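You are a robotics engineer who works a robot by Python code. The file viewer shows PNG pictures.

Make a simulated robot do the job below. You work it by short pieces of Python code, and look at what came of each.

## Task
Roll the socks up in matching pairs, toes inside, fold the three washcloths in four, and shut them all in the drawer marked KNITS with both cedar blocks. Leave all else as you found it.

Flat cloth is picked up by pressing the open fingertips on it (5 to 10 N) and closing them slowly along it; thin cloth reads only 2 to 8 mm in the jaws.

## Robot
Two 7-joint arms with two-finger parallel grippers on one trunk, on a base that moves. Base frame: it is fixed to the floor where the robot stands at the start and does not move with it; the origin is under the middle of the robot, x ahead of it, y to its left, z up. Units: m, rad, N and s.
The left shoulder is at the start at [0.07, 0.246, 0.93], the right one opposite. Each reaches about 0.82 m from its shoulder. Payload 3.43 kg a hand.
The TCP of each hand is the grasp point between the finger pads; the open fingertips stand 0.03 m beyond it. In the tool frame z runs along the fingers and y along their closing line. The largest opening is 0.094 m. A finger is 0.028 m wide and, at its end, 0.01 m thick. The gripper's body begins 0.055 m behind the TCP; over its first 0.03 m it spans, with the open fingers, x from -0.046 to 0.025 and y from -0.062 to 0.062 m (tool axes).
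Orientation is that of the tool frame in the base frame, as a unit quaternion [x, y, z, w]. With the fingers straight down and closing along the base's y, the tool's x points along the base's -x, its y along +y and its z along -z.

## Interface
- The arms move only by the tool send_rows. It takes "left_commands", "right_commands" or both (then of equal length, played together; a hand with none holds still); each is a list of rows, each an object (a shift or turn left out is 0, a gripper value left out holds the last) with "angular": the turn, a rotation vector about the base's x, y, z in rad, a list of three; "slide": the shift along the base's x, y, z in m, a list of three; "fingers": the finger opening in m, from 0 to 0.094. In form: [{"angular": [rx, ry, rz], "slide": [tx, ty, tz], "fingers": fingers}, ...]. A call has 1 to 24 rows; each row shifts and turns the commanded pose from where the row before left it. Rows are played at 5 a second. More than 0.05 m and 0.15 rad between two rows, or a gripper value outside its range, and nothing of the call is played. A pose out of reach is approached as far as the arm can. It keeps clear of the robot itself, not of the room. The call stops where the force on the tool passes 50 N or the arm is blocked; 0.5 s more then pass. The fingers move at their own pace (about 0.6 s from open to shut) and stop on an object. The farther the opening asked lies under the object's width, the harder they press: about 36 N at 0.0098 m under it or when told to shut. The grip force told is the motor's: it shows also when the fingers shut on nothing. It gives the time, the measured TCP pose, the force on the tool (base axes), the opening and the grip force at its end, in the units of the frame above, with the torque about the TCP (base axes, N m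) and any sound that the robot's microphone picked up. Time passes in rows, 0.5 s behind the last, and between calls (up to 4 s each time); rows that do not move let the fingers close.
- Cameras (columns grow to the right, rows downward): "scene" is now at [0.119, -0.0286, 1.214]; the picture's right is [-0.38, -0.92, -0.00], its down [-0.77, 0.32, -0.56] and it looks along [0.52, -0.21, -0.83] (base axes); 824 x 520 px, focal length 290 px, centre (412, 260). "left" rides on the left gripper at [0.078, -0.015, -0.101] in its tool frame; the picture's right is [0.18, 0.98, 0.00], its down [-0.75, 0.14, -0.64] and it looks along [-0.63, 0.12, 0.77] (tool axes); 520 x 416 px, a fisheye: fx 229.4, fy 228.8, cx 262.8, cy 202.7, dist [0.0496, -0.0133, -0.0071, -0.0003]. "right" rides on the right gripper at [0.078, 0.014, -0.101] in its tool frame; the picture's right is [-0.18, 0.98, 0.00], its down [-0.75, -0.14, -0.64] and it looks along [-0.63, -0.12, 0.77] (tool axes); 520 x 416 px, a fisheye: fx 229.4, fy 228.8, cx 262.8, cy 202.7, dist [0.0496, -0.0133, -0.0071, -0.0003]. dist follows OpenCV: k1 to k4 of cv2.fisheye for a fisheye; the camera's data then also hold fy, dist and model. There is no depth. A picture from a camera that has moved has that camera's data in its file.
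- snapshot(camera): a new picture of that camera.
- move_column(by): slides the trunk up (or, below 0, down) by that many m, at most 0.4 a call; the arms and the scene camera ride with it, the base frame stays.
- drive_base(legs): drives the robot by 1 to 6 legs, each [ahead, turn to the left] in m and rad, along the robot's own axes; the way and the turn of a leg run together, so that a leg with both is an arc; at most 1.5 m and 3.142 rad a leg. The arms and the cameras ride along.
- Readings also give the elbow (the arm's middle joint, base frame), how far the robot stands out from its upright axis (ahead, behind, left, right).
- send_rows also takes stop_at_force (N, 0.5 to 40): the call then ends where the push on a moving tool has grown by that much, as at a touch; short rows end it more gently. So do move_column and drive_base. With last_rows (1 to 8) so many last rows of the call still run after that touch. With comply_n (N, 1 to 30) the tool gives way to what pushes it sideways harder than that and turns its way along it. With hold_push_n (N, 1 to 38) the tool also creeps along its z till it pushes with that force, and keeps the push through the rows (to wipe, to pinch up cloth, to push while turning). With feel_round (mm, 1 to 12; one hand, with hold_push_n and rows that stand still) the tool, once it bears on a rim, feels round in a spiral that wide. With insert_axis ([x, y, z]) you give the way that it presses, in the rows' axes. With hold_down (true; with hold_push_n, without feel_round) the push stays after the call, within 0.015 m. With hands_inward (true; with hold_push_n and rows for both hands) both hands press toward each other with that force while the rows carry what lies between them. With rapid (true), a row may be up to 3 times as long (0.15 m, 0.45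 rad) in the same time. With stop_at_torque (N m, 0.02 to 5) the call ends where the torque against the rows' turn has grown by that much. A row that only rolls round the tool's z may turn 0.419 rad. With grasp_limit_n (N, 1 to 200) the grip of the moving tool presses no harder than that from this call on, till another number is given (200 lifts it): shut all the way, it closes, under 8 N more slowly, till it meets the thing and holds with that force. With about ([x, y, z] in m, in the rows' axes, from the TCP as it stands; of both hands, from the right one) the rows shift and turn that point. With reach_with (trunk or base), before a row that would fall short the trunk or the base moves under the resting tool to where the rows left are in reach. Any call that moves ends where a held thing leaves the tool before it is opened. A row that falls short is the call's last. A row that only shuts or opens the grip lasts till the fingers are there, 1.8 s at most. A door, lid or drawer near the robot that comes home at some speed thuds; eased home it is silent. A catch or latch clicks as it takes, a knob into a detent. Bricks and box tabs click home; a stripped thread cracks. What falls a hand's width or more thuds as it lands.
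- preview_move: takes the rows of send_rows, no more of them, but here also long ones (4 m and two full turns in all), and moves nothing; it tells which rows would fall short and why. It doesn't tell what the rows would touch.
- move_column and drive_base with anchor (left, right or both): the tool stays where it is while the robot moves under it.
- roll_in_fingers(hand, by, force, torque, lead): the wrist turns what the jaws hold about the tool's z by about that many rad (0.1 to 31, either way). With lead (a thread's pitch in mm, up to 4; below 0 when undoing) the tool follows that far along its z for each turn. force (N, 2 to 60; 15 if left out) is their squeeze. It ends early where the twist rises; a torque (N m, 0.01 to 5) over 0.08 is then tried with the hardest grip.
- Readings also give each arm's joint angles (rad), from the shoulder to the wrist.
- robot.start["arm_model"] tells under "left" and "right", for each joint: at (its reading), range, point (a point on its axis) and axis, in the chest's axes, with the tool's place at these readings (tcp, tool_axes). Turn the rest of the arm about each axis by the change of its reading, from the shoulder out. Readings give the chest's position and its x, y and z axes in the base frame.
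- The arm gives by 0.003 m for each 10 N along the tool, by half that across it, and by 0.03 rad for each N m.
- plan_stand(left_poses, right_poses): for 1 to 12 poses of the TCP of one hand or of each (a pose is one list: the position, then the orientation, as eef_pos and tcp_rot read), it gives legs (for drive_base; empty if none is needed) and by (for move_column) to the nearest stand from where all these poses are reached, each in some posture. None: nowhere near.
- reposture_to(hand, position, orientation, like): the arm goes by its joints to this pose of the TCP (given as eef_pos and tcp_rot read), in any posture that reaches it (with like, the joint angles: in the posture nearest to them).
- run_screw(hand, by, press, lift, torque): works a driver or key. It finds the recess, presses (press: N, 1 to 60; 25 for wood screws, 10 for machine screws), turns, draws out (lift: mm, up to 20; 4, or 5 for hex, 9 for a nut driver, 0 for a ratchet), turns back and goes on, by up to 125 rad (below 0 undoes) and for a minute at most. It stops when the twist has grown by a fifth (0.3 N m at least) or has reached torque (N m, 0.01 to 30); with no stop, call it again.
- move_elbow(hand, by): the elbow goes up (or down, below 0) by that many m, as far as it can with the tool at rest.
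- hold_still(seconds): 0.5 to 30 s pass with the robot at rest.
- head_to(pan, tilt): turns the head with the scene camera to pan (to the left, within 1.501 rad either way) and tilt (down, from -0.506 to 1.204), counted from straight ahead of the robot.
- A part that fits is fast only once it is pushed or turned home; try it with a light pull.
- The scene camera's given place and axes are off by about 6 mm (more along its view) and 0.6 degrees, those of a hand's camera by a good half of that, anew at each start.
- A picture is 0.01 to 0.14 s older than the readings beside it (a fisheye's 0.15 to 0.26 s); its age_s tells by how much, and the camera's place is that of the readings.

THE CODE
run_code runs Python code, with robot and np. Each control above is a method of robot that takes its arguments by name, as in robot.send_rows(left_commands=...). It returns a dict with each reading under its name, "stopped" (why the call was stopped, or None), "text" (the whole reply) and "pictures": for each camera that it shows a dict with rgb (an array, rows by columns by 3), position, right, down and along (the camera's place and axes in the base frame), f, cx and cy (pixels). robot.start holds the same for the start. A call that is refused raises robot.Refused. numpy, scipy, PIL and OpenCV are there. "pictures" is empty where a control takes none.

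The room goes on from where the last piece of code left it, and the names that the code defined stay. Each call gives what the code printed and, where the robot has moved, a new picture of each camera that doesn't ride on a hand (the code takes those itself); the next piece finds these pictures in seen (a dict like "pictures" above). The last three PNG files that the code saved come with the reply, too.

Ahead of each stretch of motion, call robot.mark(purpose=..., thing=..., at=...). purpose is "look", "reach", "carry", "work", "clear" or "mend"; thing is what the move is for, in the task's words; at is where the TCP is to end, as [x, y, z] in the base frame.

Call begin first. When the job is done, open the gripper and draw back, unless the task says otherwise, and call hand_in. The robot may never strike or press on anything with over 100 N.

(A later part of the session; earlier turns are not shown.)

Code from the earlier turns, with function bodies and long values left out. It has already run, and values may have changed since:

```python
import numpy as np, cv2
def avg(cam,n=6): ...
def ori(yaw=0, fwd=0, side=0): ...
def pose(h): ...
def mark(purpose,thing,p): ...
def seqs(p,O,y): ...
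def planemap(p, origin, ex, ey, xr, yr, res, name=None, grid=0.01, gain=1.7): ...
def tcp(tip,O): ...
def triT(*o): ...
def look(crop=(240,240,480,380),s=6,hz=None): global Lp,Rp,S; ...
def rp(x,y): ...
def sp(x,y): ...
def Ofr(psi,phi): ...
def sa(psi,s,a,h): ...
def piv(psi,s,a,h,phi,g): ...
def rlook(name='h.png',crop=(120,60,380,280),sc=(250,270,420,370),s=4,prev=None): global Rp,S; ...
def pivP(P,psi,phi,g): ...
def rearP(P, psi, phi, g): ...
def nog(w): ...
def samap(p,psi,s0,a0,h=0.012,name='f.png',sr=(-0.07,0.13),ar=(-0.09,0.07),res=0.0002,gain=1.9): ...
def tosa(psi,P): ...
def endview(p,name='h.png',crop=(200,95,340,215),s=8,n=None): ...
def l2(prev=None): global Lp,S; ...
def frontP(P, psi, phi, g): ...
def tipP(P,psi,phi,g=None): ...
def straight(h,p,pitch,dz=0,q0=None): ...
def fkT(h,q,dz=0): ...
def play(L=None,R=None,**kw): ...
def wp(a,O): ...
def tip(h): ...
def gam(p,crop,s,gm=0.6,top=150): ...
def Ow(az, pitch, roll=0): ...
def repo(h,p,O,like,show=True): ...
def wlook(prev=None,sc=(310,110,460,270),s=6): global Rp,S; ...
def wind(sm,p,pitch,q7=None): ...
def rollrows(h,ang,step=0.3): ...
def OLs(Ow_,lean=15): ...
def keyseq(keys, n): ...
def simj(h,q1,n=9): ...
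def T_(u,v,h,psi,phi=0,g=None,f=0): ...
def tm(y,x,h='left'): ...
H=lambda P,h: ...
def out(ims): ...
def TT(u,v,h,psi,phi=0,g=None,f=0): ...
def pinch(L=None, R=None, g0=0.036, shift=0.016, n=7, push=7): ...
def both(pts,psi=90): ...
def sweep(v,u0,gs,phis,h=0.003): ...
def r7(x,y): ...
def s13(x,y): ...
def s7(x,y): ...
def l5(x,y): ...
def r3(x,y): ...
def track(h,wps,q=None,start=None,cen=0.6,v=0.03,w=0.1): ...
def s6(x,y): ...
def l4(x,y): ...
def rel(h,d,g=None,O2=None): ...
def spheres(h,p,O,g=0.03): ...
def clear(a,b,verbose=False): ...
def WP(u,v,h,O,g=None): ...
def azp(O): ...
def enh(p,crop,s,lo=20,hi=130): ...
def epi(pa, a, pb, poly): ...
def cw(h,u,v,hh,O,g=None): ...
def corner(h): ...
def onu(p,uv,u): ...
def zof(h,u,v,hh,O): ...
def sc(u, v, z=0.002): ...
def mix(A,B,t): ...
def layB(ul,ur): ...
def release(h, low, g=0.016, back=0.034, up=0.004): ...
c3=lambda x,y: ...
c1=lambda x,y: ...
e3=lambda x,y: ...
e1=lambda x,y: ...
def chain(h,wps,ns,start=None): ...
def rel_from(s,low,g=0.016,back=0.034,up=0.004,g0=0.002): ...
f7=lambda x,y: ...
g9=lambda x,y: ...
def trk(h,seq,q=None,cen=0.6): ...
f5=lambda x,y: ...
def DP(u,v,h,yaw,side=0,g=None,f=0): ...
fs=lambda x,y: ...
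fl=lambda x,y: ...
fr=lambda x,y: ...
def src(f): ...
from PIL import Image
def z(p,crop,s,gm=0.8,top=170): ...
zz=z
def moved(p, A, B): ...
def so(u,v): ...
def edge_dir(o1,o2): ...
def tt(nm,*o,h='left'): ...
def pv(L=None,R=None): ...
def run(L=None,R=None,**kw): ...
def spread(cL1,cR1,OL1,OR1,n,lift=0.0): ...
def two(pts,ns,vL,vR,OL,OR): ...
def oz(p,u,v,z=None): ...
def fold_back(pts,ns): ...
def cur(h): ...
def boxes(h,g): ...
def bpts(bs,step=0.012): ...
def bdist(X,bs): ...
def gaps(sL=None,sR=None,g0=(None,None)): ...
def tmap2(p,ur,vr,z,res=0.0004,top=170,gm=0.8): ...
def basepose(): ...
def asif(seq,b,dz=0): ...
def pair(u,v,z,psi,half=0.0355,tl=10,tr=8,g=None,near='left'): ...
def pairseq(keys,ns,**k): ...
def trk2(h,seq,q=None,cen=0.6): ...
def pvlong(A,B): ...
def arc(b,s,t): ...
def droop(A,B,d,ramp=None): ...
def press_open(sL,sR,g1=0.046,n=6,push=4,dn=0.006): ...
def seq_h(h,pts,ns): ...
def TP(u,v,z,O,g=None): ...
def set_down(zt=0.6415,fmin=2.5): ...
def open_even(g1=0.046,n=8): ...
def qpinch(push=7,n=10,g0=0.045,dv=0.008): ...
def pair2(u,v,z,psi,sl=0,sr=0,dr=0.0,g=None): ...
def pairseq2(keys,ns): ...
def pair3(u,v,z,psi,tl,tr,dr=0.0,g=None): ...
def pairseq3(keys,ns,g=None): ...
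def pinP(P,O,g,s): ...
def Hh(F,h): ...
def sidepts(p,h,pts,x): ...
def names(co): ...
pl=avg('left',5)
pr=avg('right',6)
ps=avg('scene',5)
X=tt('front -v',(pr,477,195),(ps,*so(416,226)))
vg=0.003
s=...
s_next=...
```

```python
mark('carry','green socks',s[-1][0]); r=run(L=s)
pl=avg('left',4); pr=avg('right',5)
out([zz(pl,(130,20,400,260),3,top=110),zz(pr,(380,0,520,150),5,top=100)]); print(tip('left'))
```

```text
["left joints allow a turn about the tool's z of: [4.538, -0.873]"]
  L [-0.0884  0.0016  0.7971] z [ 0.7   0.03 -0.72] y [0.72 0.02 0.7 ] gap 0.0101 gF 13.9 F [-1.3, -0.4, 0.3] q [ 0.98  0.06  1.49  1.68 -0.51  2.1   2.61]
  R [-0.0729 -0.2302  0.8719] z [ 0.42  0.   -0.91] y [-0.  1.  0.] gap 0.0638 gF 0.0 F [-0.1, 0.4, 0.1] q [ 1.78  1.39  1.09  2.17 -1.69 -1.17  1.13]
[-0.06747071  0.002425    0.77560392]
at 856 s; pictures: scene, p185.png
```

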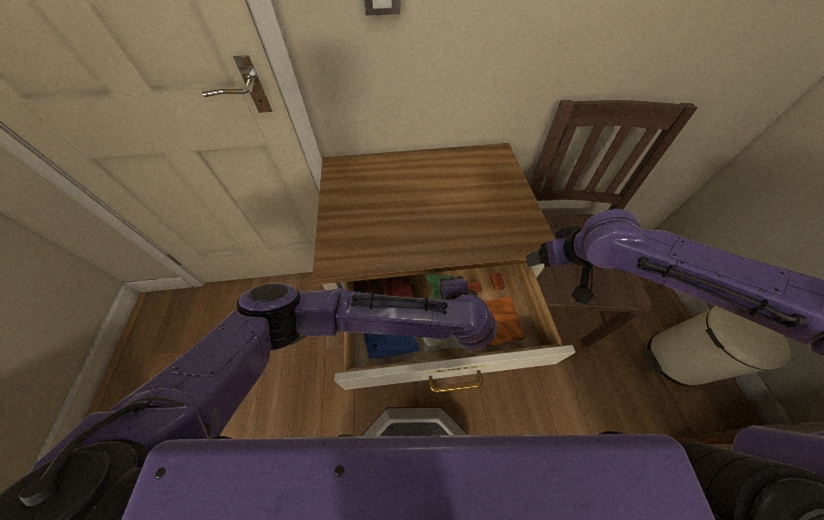

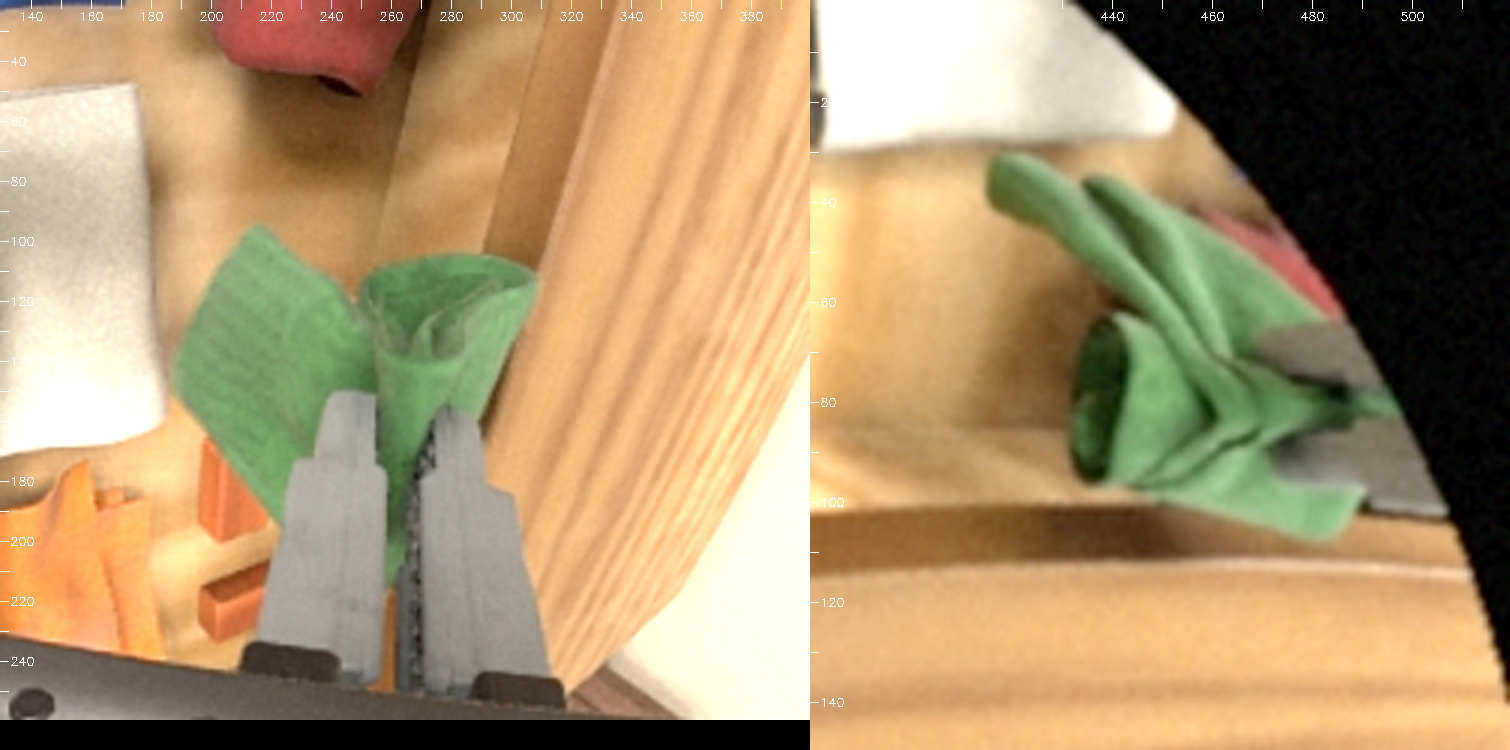

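```python
for nm,a,b in [('flap -v corner',(187,145),(416,35)),('flap +v corner',(215,95),(436,35)),('front +v',(308,112),(483,107))]:
    X=tt(nm,(pl,*a),(pr,*b)); print('   rel',(X-tip('left')).round(3))
print(oz(pl,175,48,0.645),oz(pl,185,158,0.645), oz(pl,205,38,0.65),oz(pl,250,50,0.645),oz(pl,203,167,0.634))
```

```text
flap -v corner [-0.0688 -0.0242  0.6788] [0.0013, 0.0013] from other tip 0.264 tool [-0.027 -0.069  0.068]
   rel [-0.001 -0.027 -0.097]
flap +v corner [-0.055   0.0221  0.6731] [0.013, 0.013] from other tip 0.305 tool [ 0.019 -0.062  0.083]
   rel [ 0.012  0.02  -0.103]
front +v [-0.0312  0.0392  0.7738] [0.0003, 0.0003] from other tip 0.280 tool [0.036 0.025 0.028]
   rel [ 0.036  0.037 -0.002]
[-0.0727  0.0646  0.645 ] [-0.0534 -0.0595  0.645 ] [-0.0447  0.0763  0.65  ] [0.0199 0.0695 0.645 ] [-0.0191 -0.0875  0.634 ]
at 856 s; pictures: none, as the robot has not moved
```

```python
for yw in (272,268,262):
    s=chain('left',[TP(-0.057,vg,0.748,ori(yw,0,57)),TP(-0.048,vg,0.727,ori(yw,0,65))],[2,2])
    s2=chain('left',[TP(-0.04,vg,0.70,ori(yw,0,60)),TP(-0.033,vg,0.68,ori(yw,0,56)),TP(-0.032,vg,0.663,ori(yw,0,52))],[2,2,2],start=s[-1])
    print(yw,pv(L=s+s2),gaps(sL=s),gaps(sL=s2))
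```

```text
272 every row is in reach {'Lfront': (0.005, 3), 'Ledge': (0.037, 3)} {'Lfront': (0.009, 0), 'Ledge': (0.033, 0)}
268 every row is in reach {'Lfront': (0.004, 3), 'Ledge': (0.037, 3)} {'Lfront': (0.008, 0), 'Ledge': (0.033, 0)}
262 every row is in reach {'Lfront': (0.0, 3), 'Ledge': (0.035, 3)} {'Lfront': (0.005, 0), 'Ledge': (0.032, 0)}
at 856 s; pictures: scene
```

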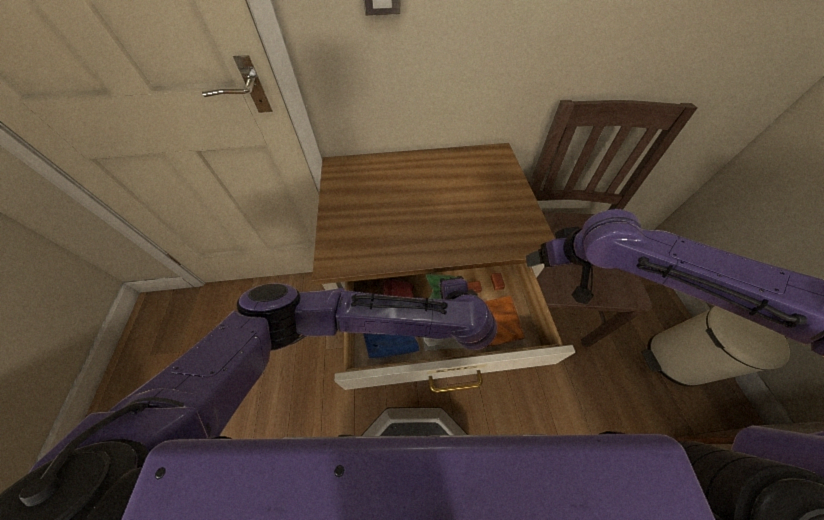

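```python
yw=274
s=chain('left',[TP(-0.056,vg,0.750,ori(yw,0,56)),TP(-0.045,vg,0.730,ori(yw,0,62)),TP(-0.039,vg,0.714,ori(yw,0,60))],[2,2,1])
print(gaps(sL=s))
mark('carry','green socks',s[-1][0]); r=run(L=s)
pl=avg('left',4); pr=avg('right',5)
out([zz(pl,(130,20,400,260),3,top=110),zz(pr,(360,0,500,150),5,top=100)]); print(tip('left'))
```

```text
{'Lfront': (0.013, 3), 'Ledge': (0.027, 4)}
["left joints allow a turn about the tool's z of: [6.283, -0.349]"]
  L [-0.0653  0.0014  0.7289] z [ 0.86  0.05 -0.5 ] y [0.5  0.03 0.86] gap 0.0099 gF 13.5 F [-1.5, -0.4, 0.6] q [ 0.87 -0.03  1.32  1.39 -0.75  1.95  2.86]
  R [-0.0729 -0.2301  0.872 ] z [ 0.42  0.   -0.91] y [-0.  1.  0.] gap 0.0638 gF 0.1 F [-0.3, 0.1, 0.0] q [ 1.78  1.39  1.09  2.17 -1.7  -1.17  1.13]
[-0.03943542  0.00300789  0.71383999]
at 857 s; pictures: scene, p186.png
```

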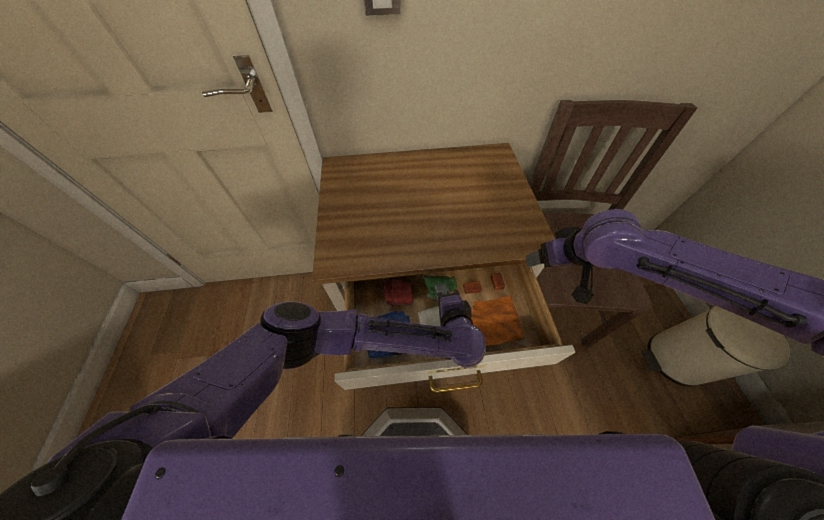

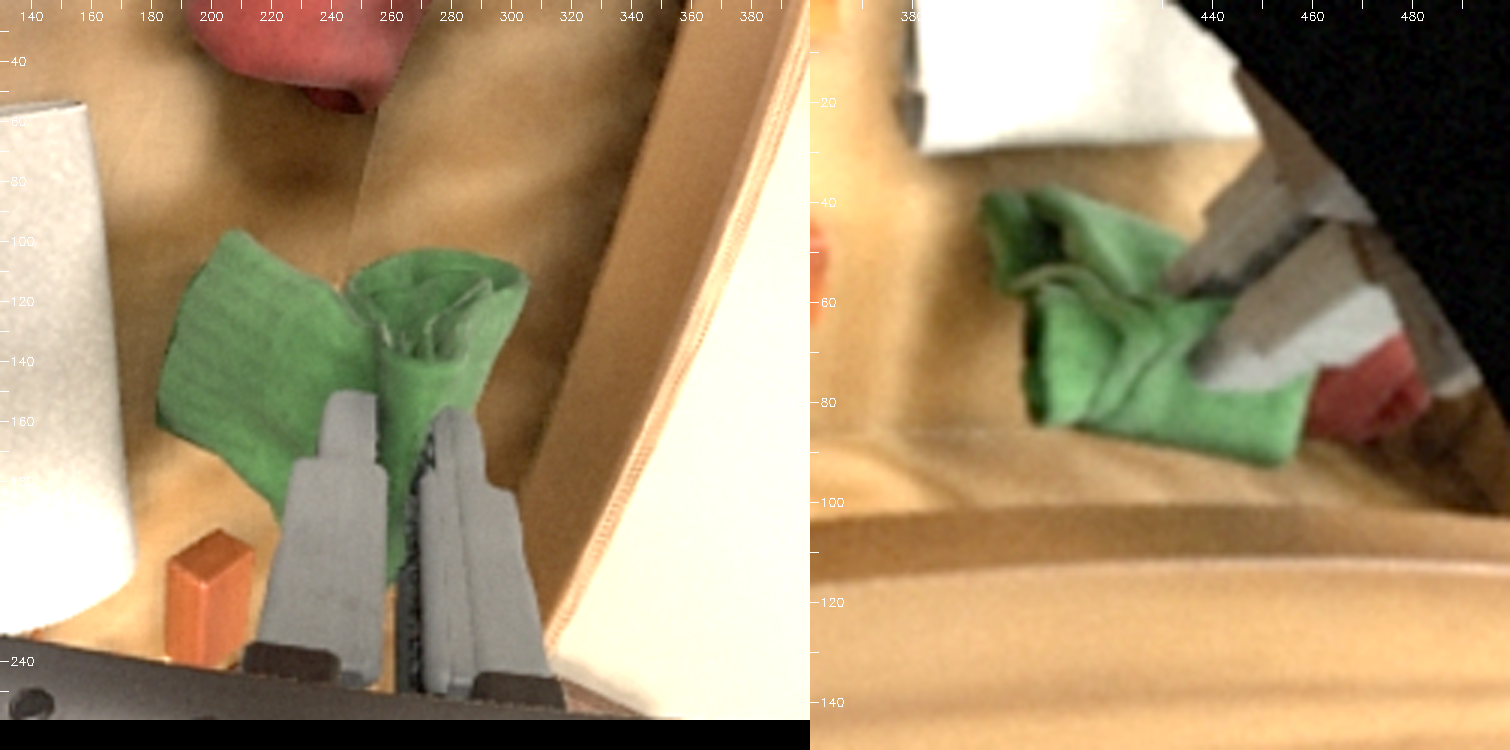

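```python
for nm,a,b in [('flap -v corner',(182,160),(394,40)),('flap -v corner b',(182,160),(403,38)),('front +v',(305,112),(455,92))]:
    X=tt(nm,(pl,*a),(pr,*b)); print('   rel',(X-tip('left')).round(3))
print('on floor:',oz(pl,182,160,0.636),oz(pl,208,96,0.636),oz(pr,394,40,0.636),oz(pr,403,38,0.636))
ps=avg('scene',5)
out([zz(pl,(160,70,340,230),5,top=100),zz(pr,(380,20,480,110),9,top=90)]); out([zz(ps,(405,260,485,325),10,top=90)])
```

```text
flap -v corner [-0.0347 -0.0261  0.6339] [0.0001, 0.0001] from other tip 0.294 tool [-0.029 -0.068  0.043]
   rel [ 0.005 -0.029 -0.08 ]
flap -v corner b [-0.0443 -0.0185  0.6441] [0.0002, 0.0002] from other tip 0.292 tool [-0.021 -0.063  0.03 ]
   rel [-0.005 -0.022 -0.07 ]
front +v [-0.0065  0.0406  0.7204] [0.0002, 0.0002] from other tip 0.303 tool [0.035 0.023 0.027]
   rel [0.033 0.038 0.007]
on floor: [-0.0367 -0.0246  0.636 ] [-0.0109  0.0296  0.636 ] [-0.0358 -0.0275  0.636 ] [-0.0402 -0.0129  0.636 ]
at 857 s; pictures: p187.png, p188.png
```

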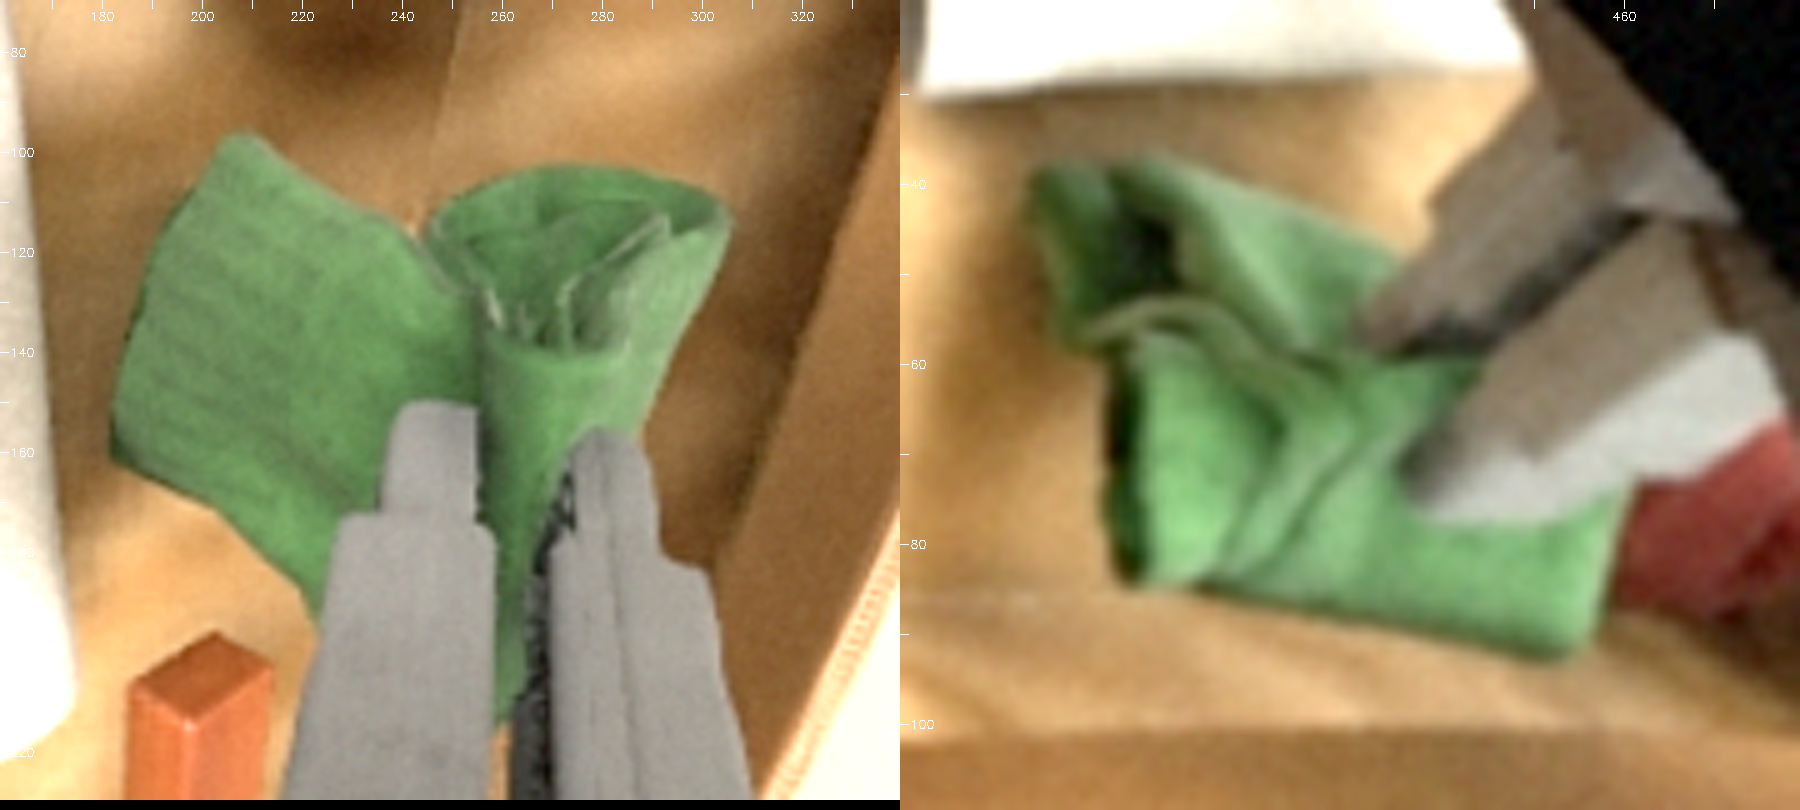

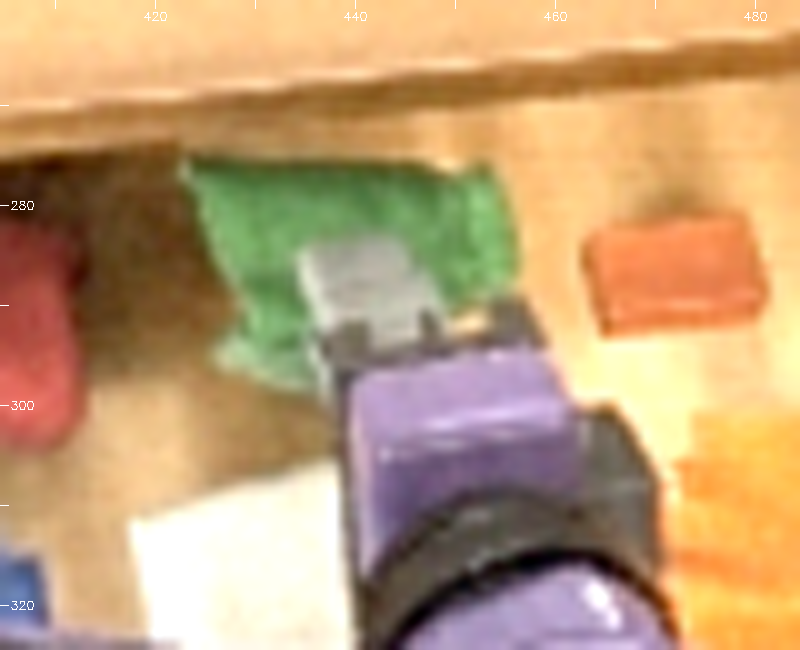

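```python
s=chain('left',[TP(-0.056,vg,0.712,ori(yw,0,51)),TP(-0.068,vg,0.700,ori(yw,0,44)),TP(-0.070,vg,0.686,ori(yw,0,40))],[2,2,2])
print(gaps(sL=s))
mark('carry','green socks',s[-1][0]); r=run(L=s)
pl=avg('left',4); pr=avg('right',5)
out([zz(pl,(150,50,350,240),4,top=100),zz(pr,(360,0,470,100),8,top=90)]); print(tip('left'))
```

```text
{'Lfront': (0.014, 0), 'Ledge': (0.035, 0)}
["left joints allow a turn about the tool's z of: [6.283, -0.524]"]
  L [-0.0895  0.002   0.7089] z [ 0.64  0.05 -0.76] y [0.76 0.05 0.65] gap 0.0099 gF 13.1 F [-1.2, 0.3, 0.6] q [ 0.82  0.02  1.48  1.45 -0.46  1.86  2.76]
  R [-0.0729 -0.2301  0.872 ] z [ 0.42  0.   -0.91] y [-0.  1.  0.] gap 0.0638 gF 0.1 F [-0.3, 0.4, 0.0] q [ 1.78  1.39  1.09  2.17 -1.69 -1.17  1.13]
[-0.07022878  0.00334954  0.68598781]
at 859 s; pictures: scene, p189.png
```

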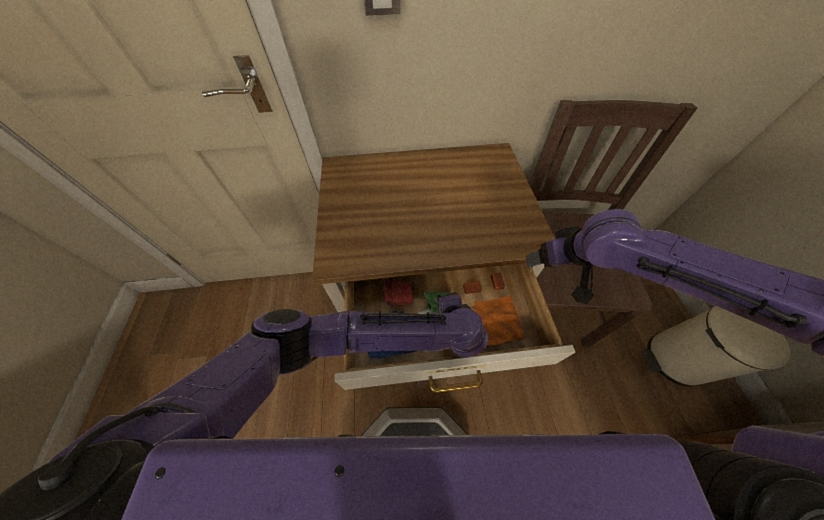

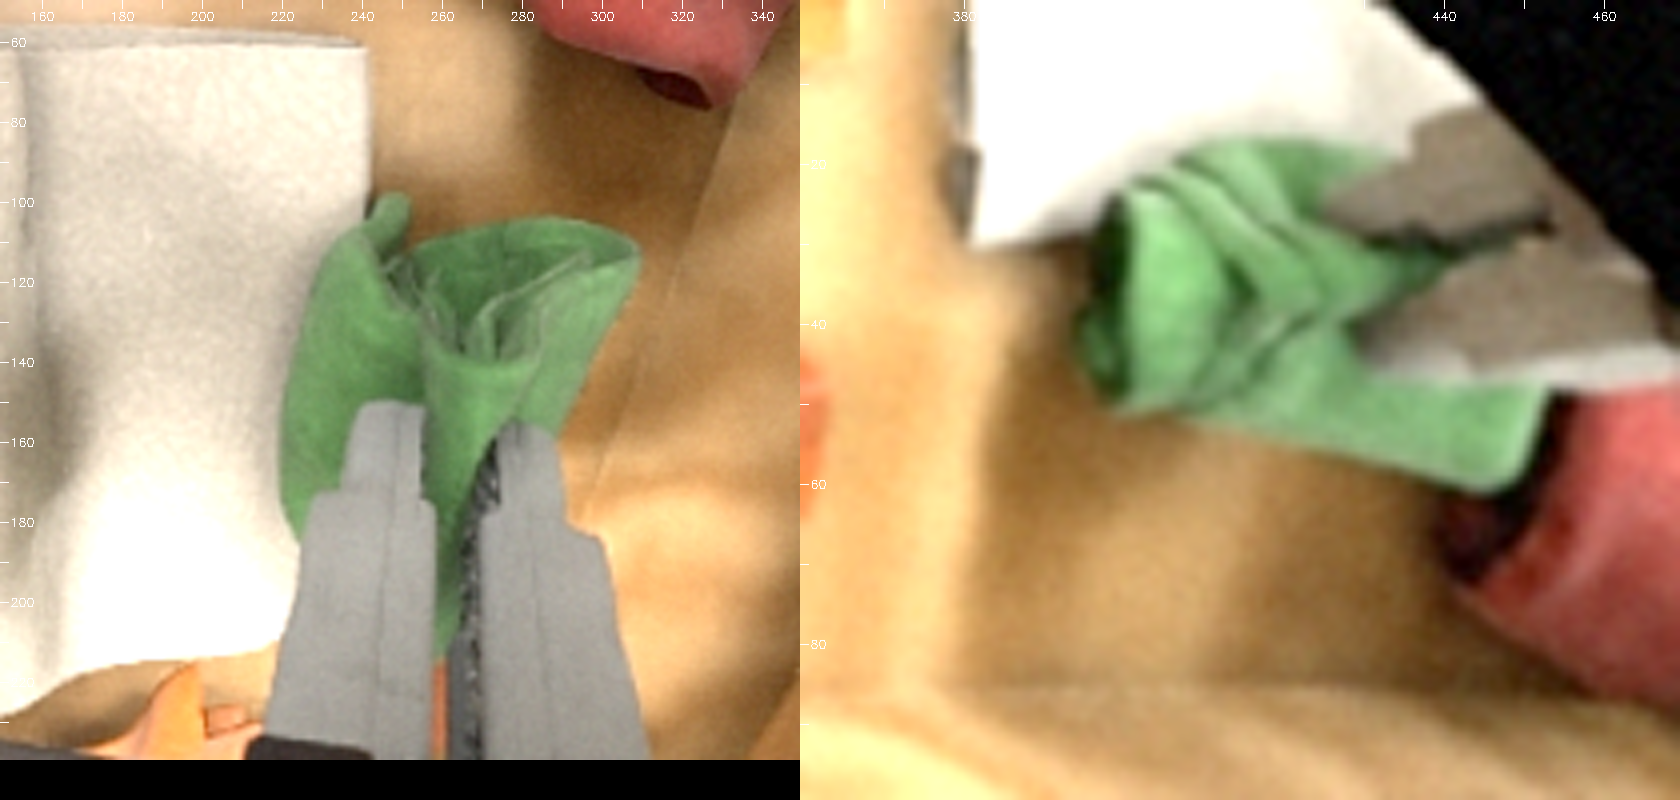

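```python
print(oz(pl,247,98,0.637),oz(pr,395,43,0.637))
X=tt('belly',(pl,220,170),(pr,408,19))
s=chain('left',[TP(-0.066,vg,0.675,ori(yw,0,41)),TP(-0.052,vg,0.668,ori(yw,0,45))],[2,2])
print(gaps(sL=s))
mark('carry','green socks',s[-1][0]); r=run(L=s)
pl=avg('left',4); pr=avg('right',5)
out([zz(pl,(150,50,350,240),4,top=100),zz(pr,(360,0,470,100),8,top=90)]); print(tip('left'))
```

```text
[-0.0554  0.0366  0.637 ] [-0.0312 -0.0253  0.637 ]
belly [-0.0769 -0.0191  0.6482] [0.0001, 0.0001] from other tip 0.289 tool [-0.022 -0.031  0.024]
{'Lfront': (0.009, 2), 'Ledge': (0.058, 3)}
["left joints allow a turn about the tool's z of: [6.283, -0.524]"]
  L [-0.0726  0.0015  0.6896] z [ 0.7   0.05 -0.71] y [0.71 0.05 0.71] gap 0.0099 gF 13.0 F [-2.0, -0.9, 1.0] q [ 0.79 -0.    1.46  1.34 -0.52  1.77  2.83]
  R [-0.0729 -0.23    0.872 ] z [ 0.42  0.   -0.91] y [-0.  1.  0.] gap 0.0638 gF 0.0 F [-0.5, 0.6, 0.1] q [ 1.78  1.39  1.09  2.17 -1.7  -1.17  1.13]
[-0.05151071  0.00284266  0.6683576 ]
at 861 s; pictures: scene, p190.png
```

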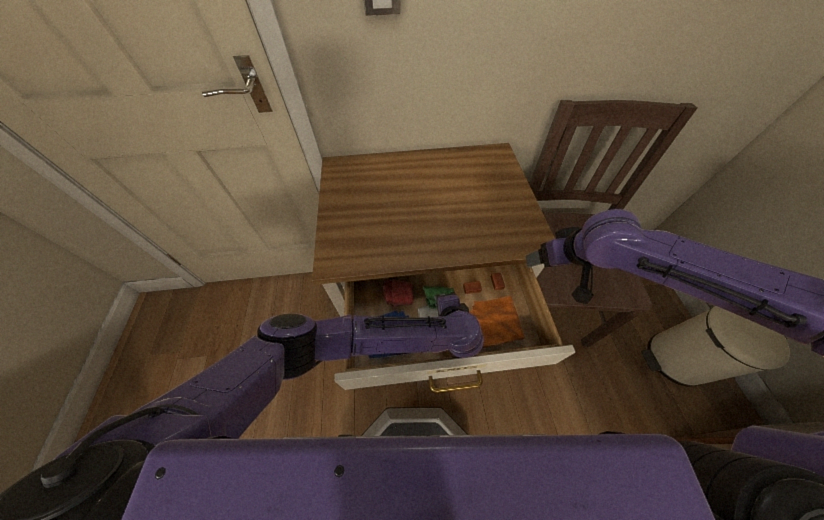

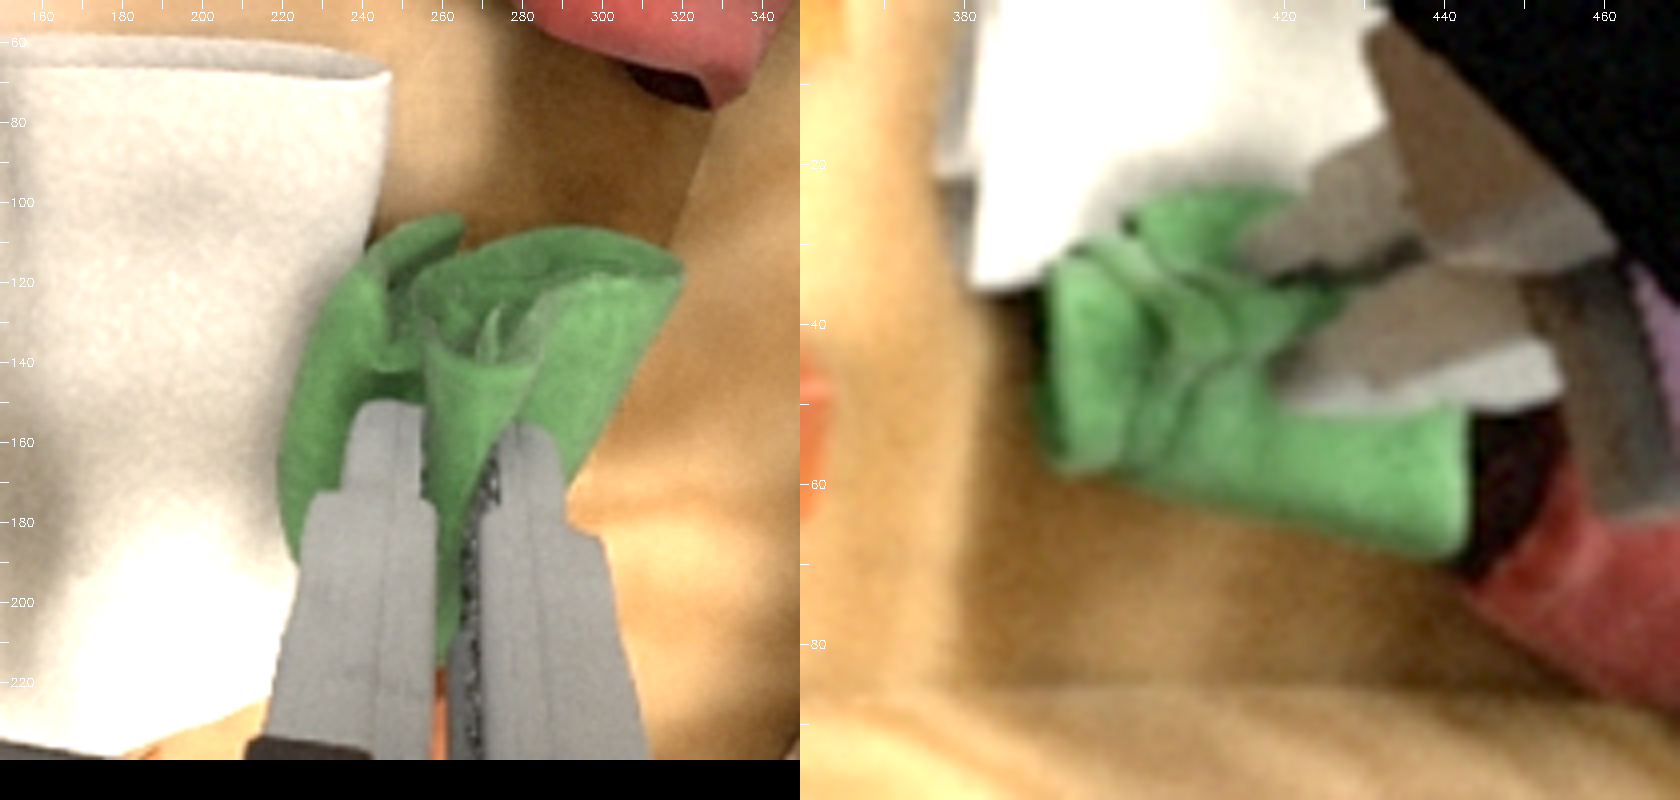

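```python
p_,O_=pose('left'); Pup=tip('left')+0.005*O_[:,1]; print(Pup)
rl=[(0.0005,0.0005,41,0.016),(0.001,0.001,34,0.022),(0.0015,0.002,27,0.028),(0.0015,0.003,21,0.035),(0.001,0.005,17,0.041),(-0.001,0.008,15,0.045)]
s=[pinP(Pup+np.array([du,0,dz]),ori(yw,0,t),g,+1) for du,dz,t,g in rl]
s+=[pinP(Pup+np.array([-0.005,0,0.022]),ori(yw,0,15),0.045,+1),pinP(Pup+np.array([-0.012,0,0.045]),ori(yw,0,16),0.045,+1),pinP(Pup+np.array([-0.03,0,0.075]),ori(yw,0,18),0.045,+1)]
print(gaps(sL=s))
mark('clear','green socks',s[-1][0]); r=run(L=s)
pl=avg('left',5); pr=avg('right',5)
out([zz(pl,(100,0,400,240),3,top=100),zz(pr,(350,0,500,110),6,top=90)]); print(tip('left'))
```

```text
[-0.04797893  0.00308984  0.67188824]
{'Lfront': (0.017, 0), 'Ledge': (0.027, 4)}
["left joints allow a turn about the tool's z of: [6.283, -1.047]"]
  L [-0.1088  0.0011  0.7682] z [ 0.31  0.03 -0.95] y [0.95 0.07 0.31] gap 0.0449 gF 0.0 F [-1.4, 0.4, -0.6] q [ 0.9   0.07  1.68  1.58 -0.08  2.01  2.52]
  R [-0.0732 -0.2301  0.872 ] z [ 0.42  0.   -0.91] y [-0.  1.  0.] gap 0.0638 gF 0.2 F [-0.2, 0.1, -0.2] q [ 1.78  1.39  1.09  2.17 -1.69 -1.17  1.13]
[-0.09959686  0.00182485  0.739667  ]
at 863 s; pictures: scene, p191.png
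```

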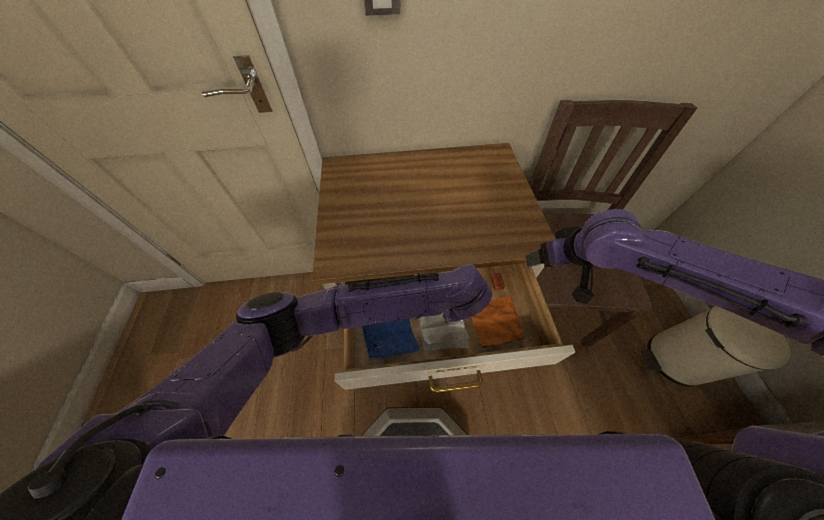

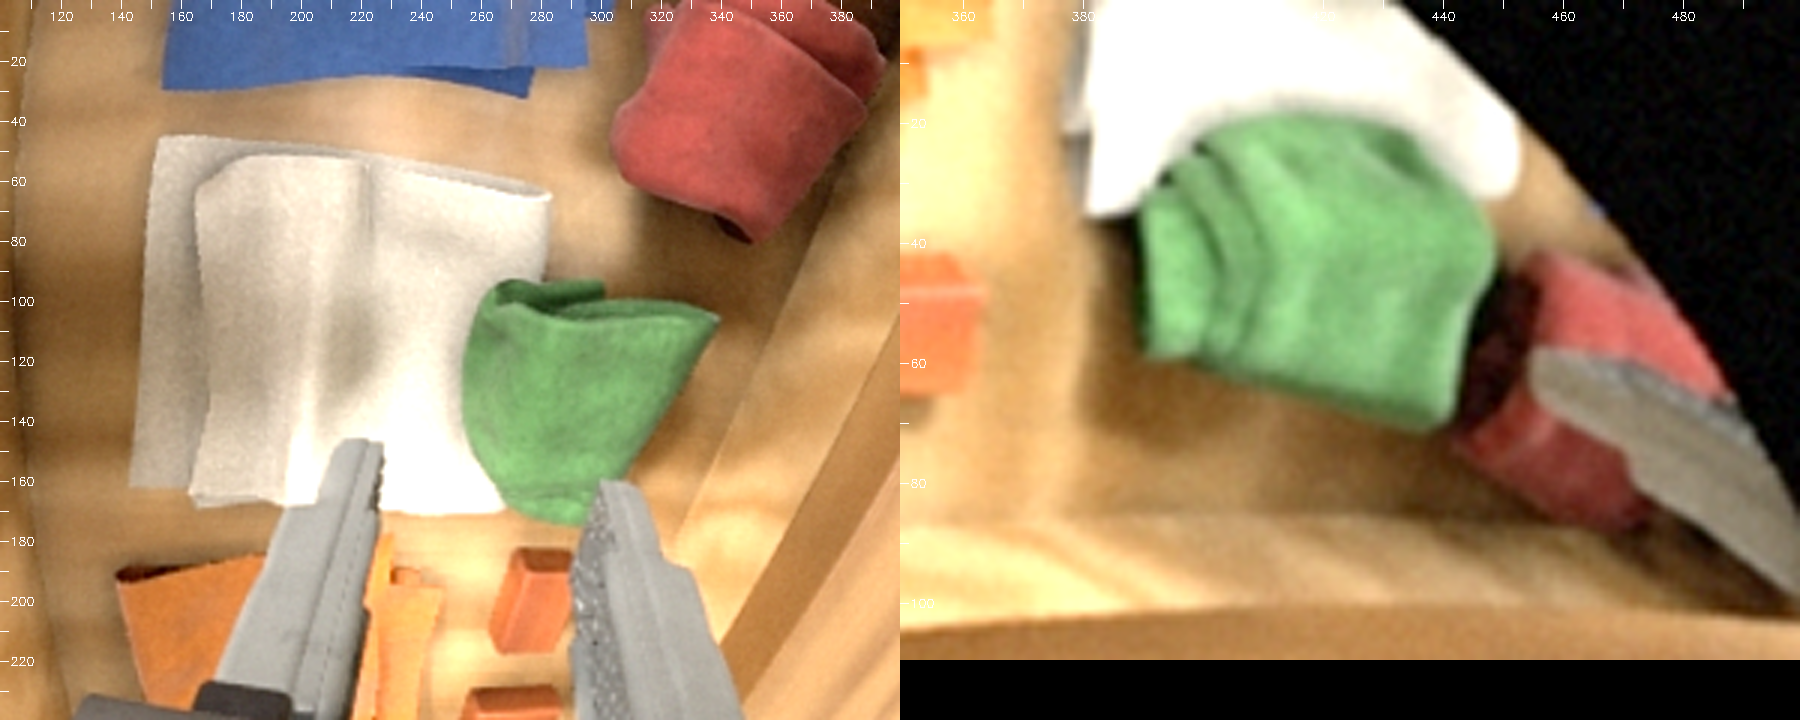

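```python
ps=avg('scene',6)
out([tmap2(pl,(-0.23,0.04),(-0.11,0.13),0.640,0.0003,top=130)])
out([zz(ps,(345,270,545,370),8,top=110)])
```

```text
at 863 s; pictures: p192.png, p193.png
```

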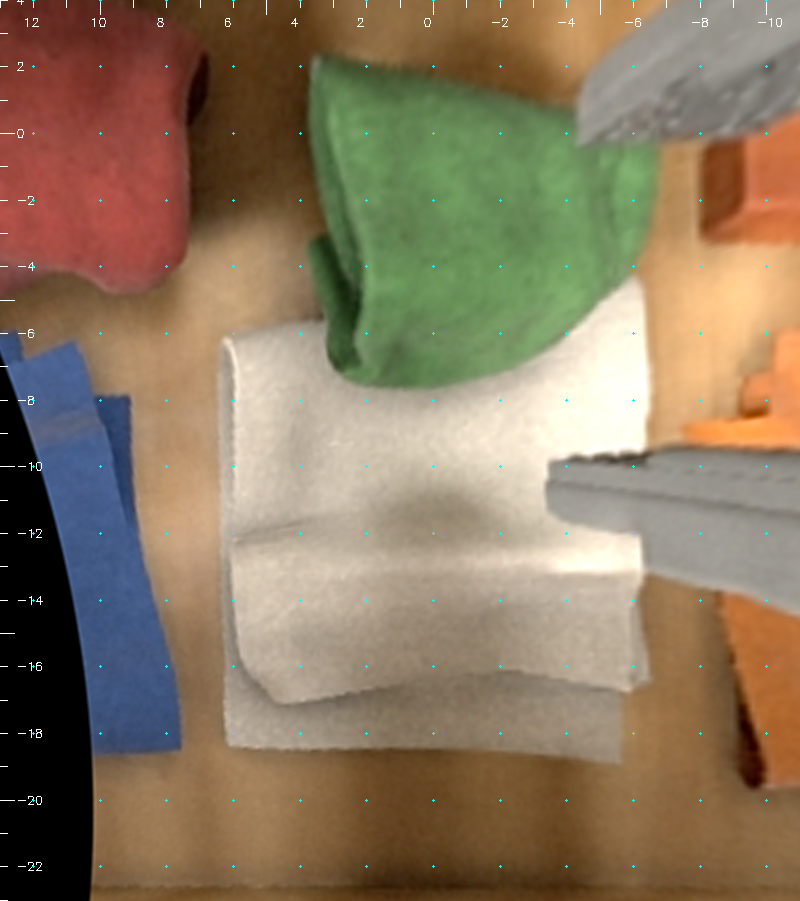

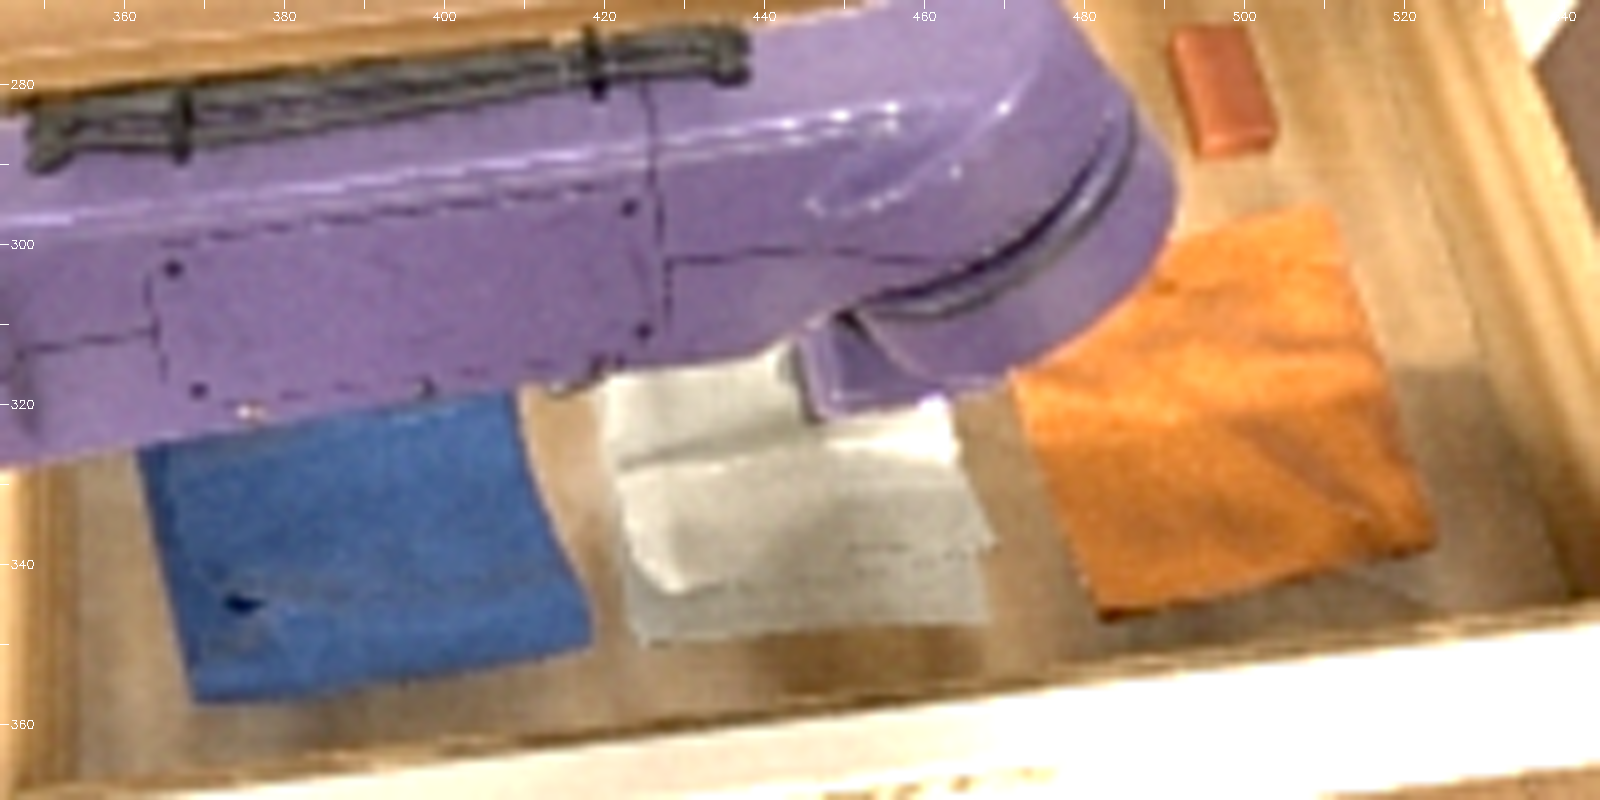

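```python
import os, glob
print(os.getcwd())
fs=sorted(glob.glob('p1[3-7]*.png')); print(len(fs),fs[:3],fs[-3:])
ims=[]
for f_ in fs:
    try:
        k=int(f_[1:4])
        if 140<=k<=170:
            im=Image.open(f_).convert('RGB'); im.thumbnail((300,220)); a=np.zeros((230,310,3),np.uint8); a[:im.size[1],:im.size[0]]=np.array(im); cv2.putText(a,str(k),(5,222),0,0.6,(255,255,0),2); ims.append(a)
    except Exception as e: print(e)
while len(ims)%6: ims.append(np.zeros((230,310,3),np.uint8))
if ims: out([np.vstack([np.hstack(ims[i:i+6]) for i in range(0,len(ims),6)])])
```

```text
/workdir/runs/start0
50 ['p130.png', 'p131.png', 'p132.png'] ['p177.png', 'p178.png', 'p179.png']
at 863 s; pictures: p194.png
```

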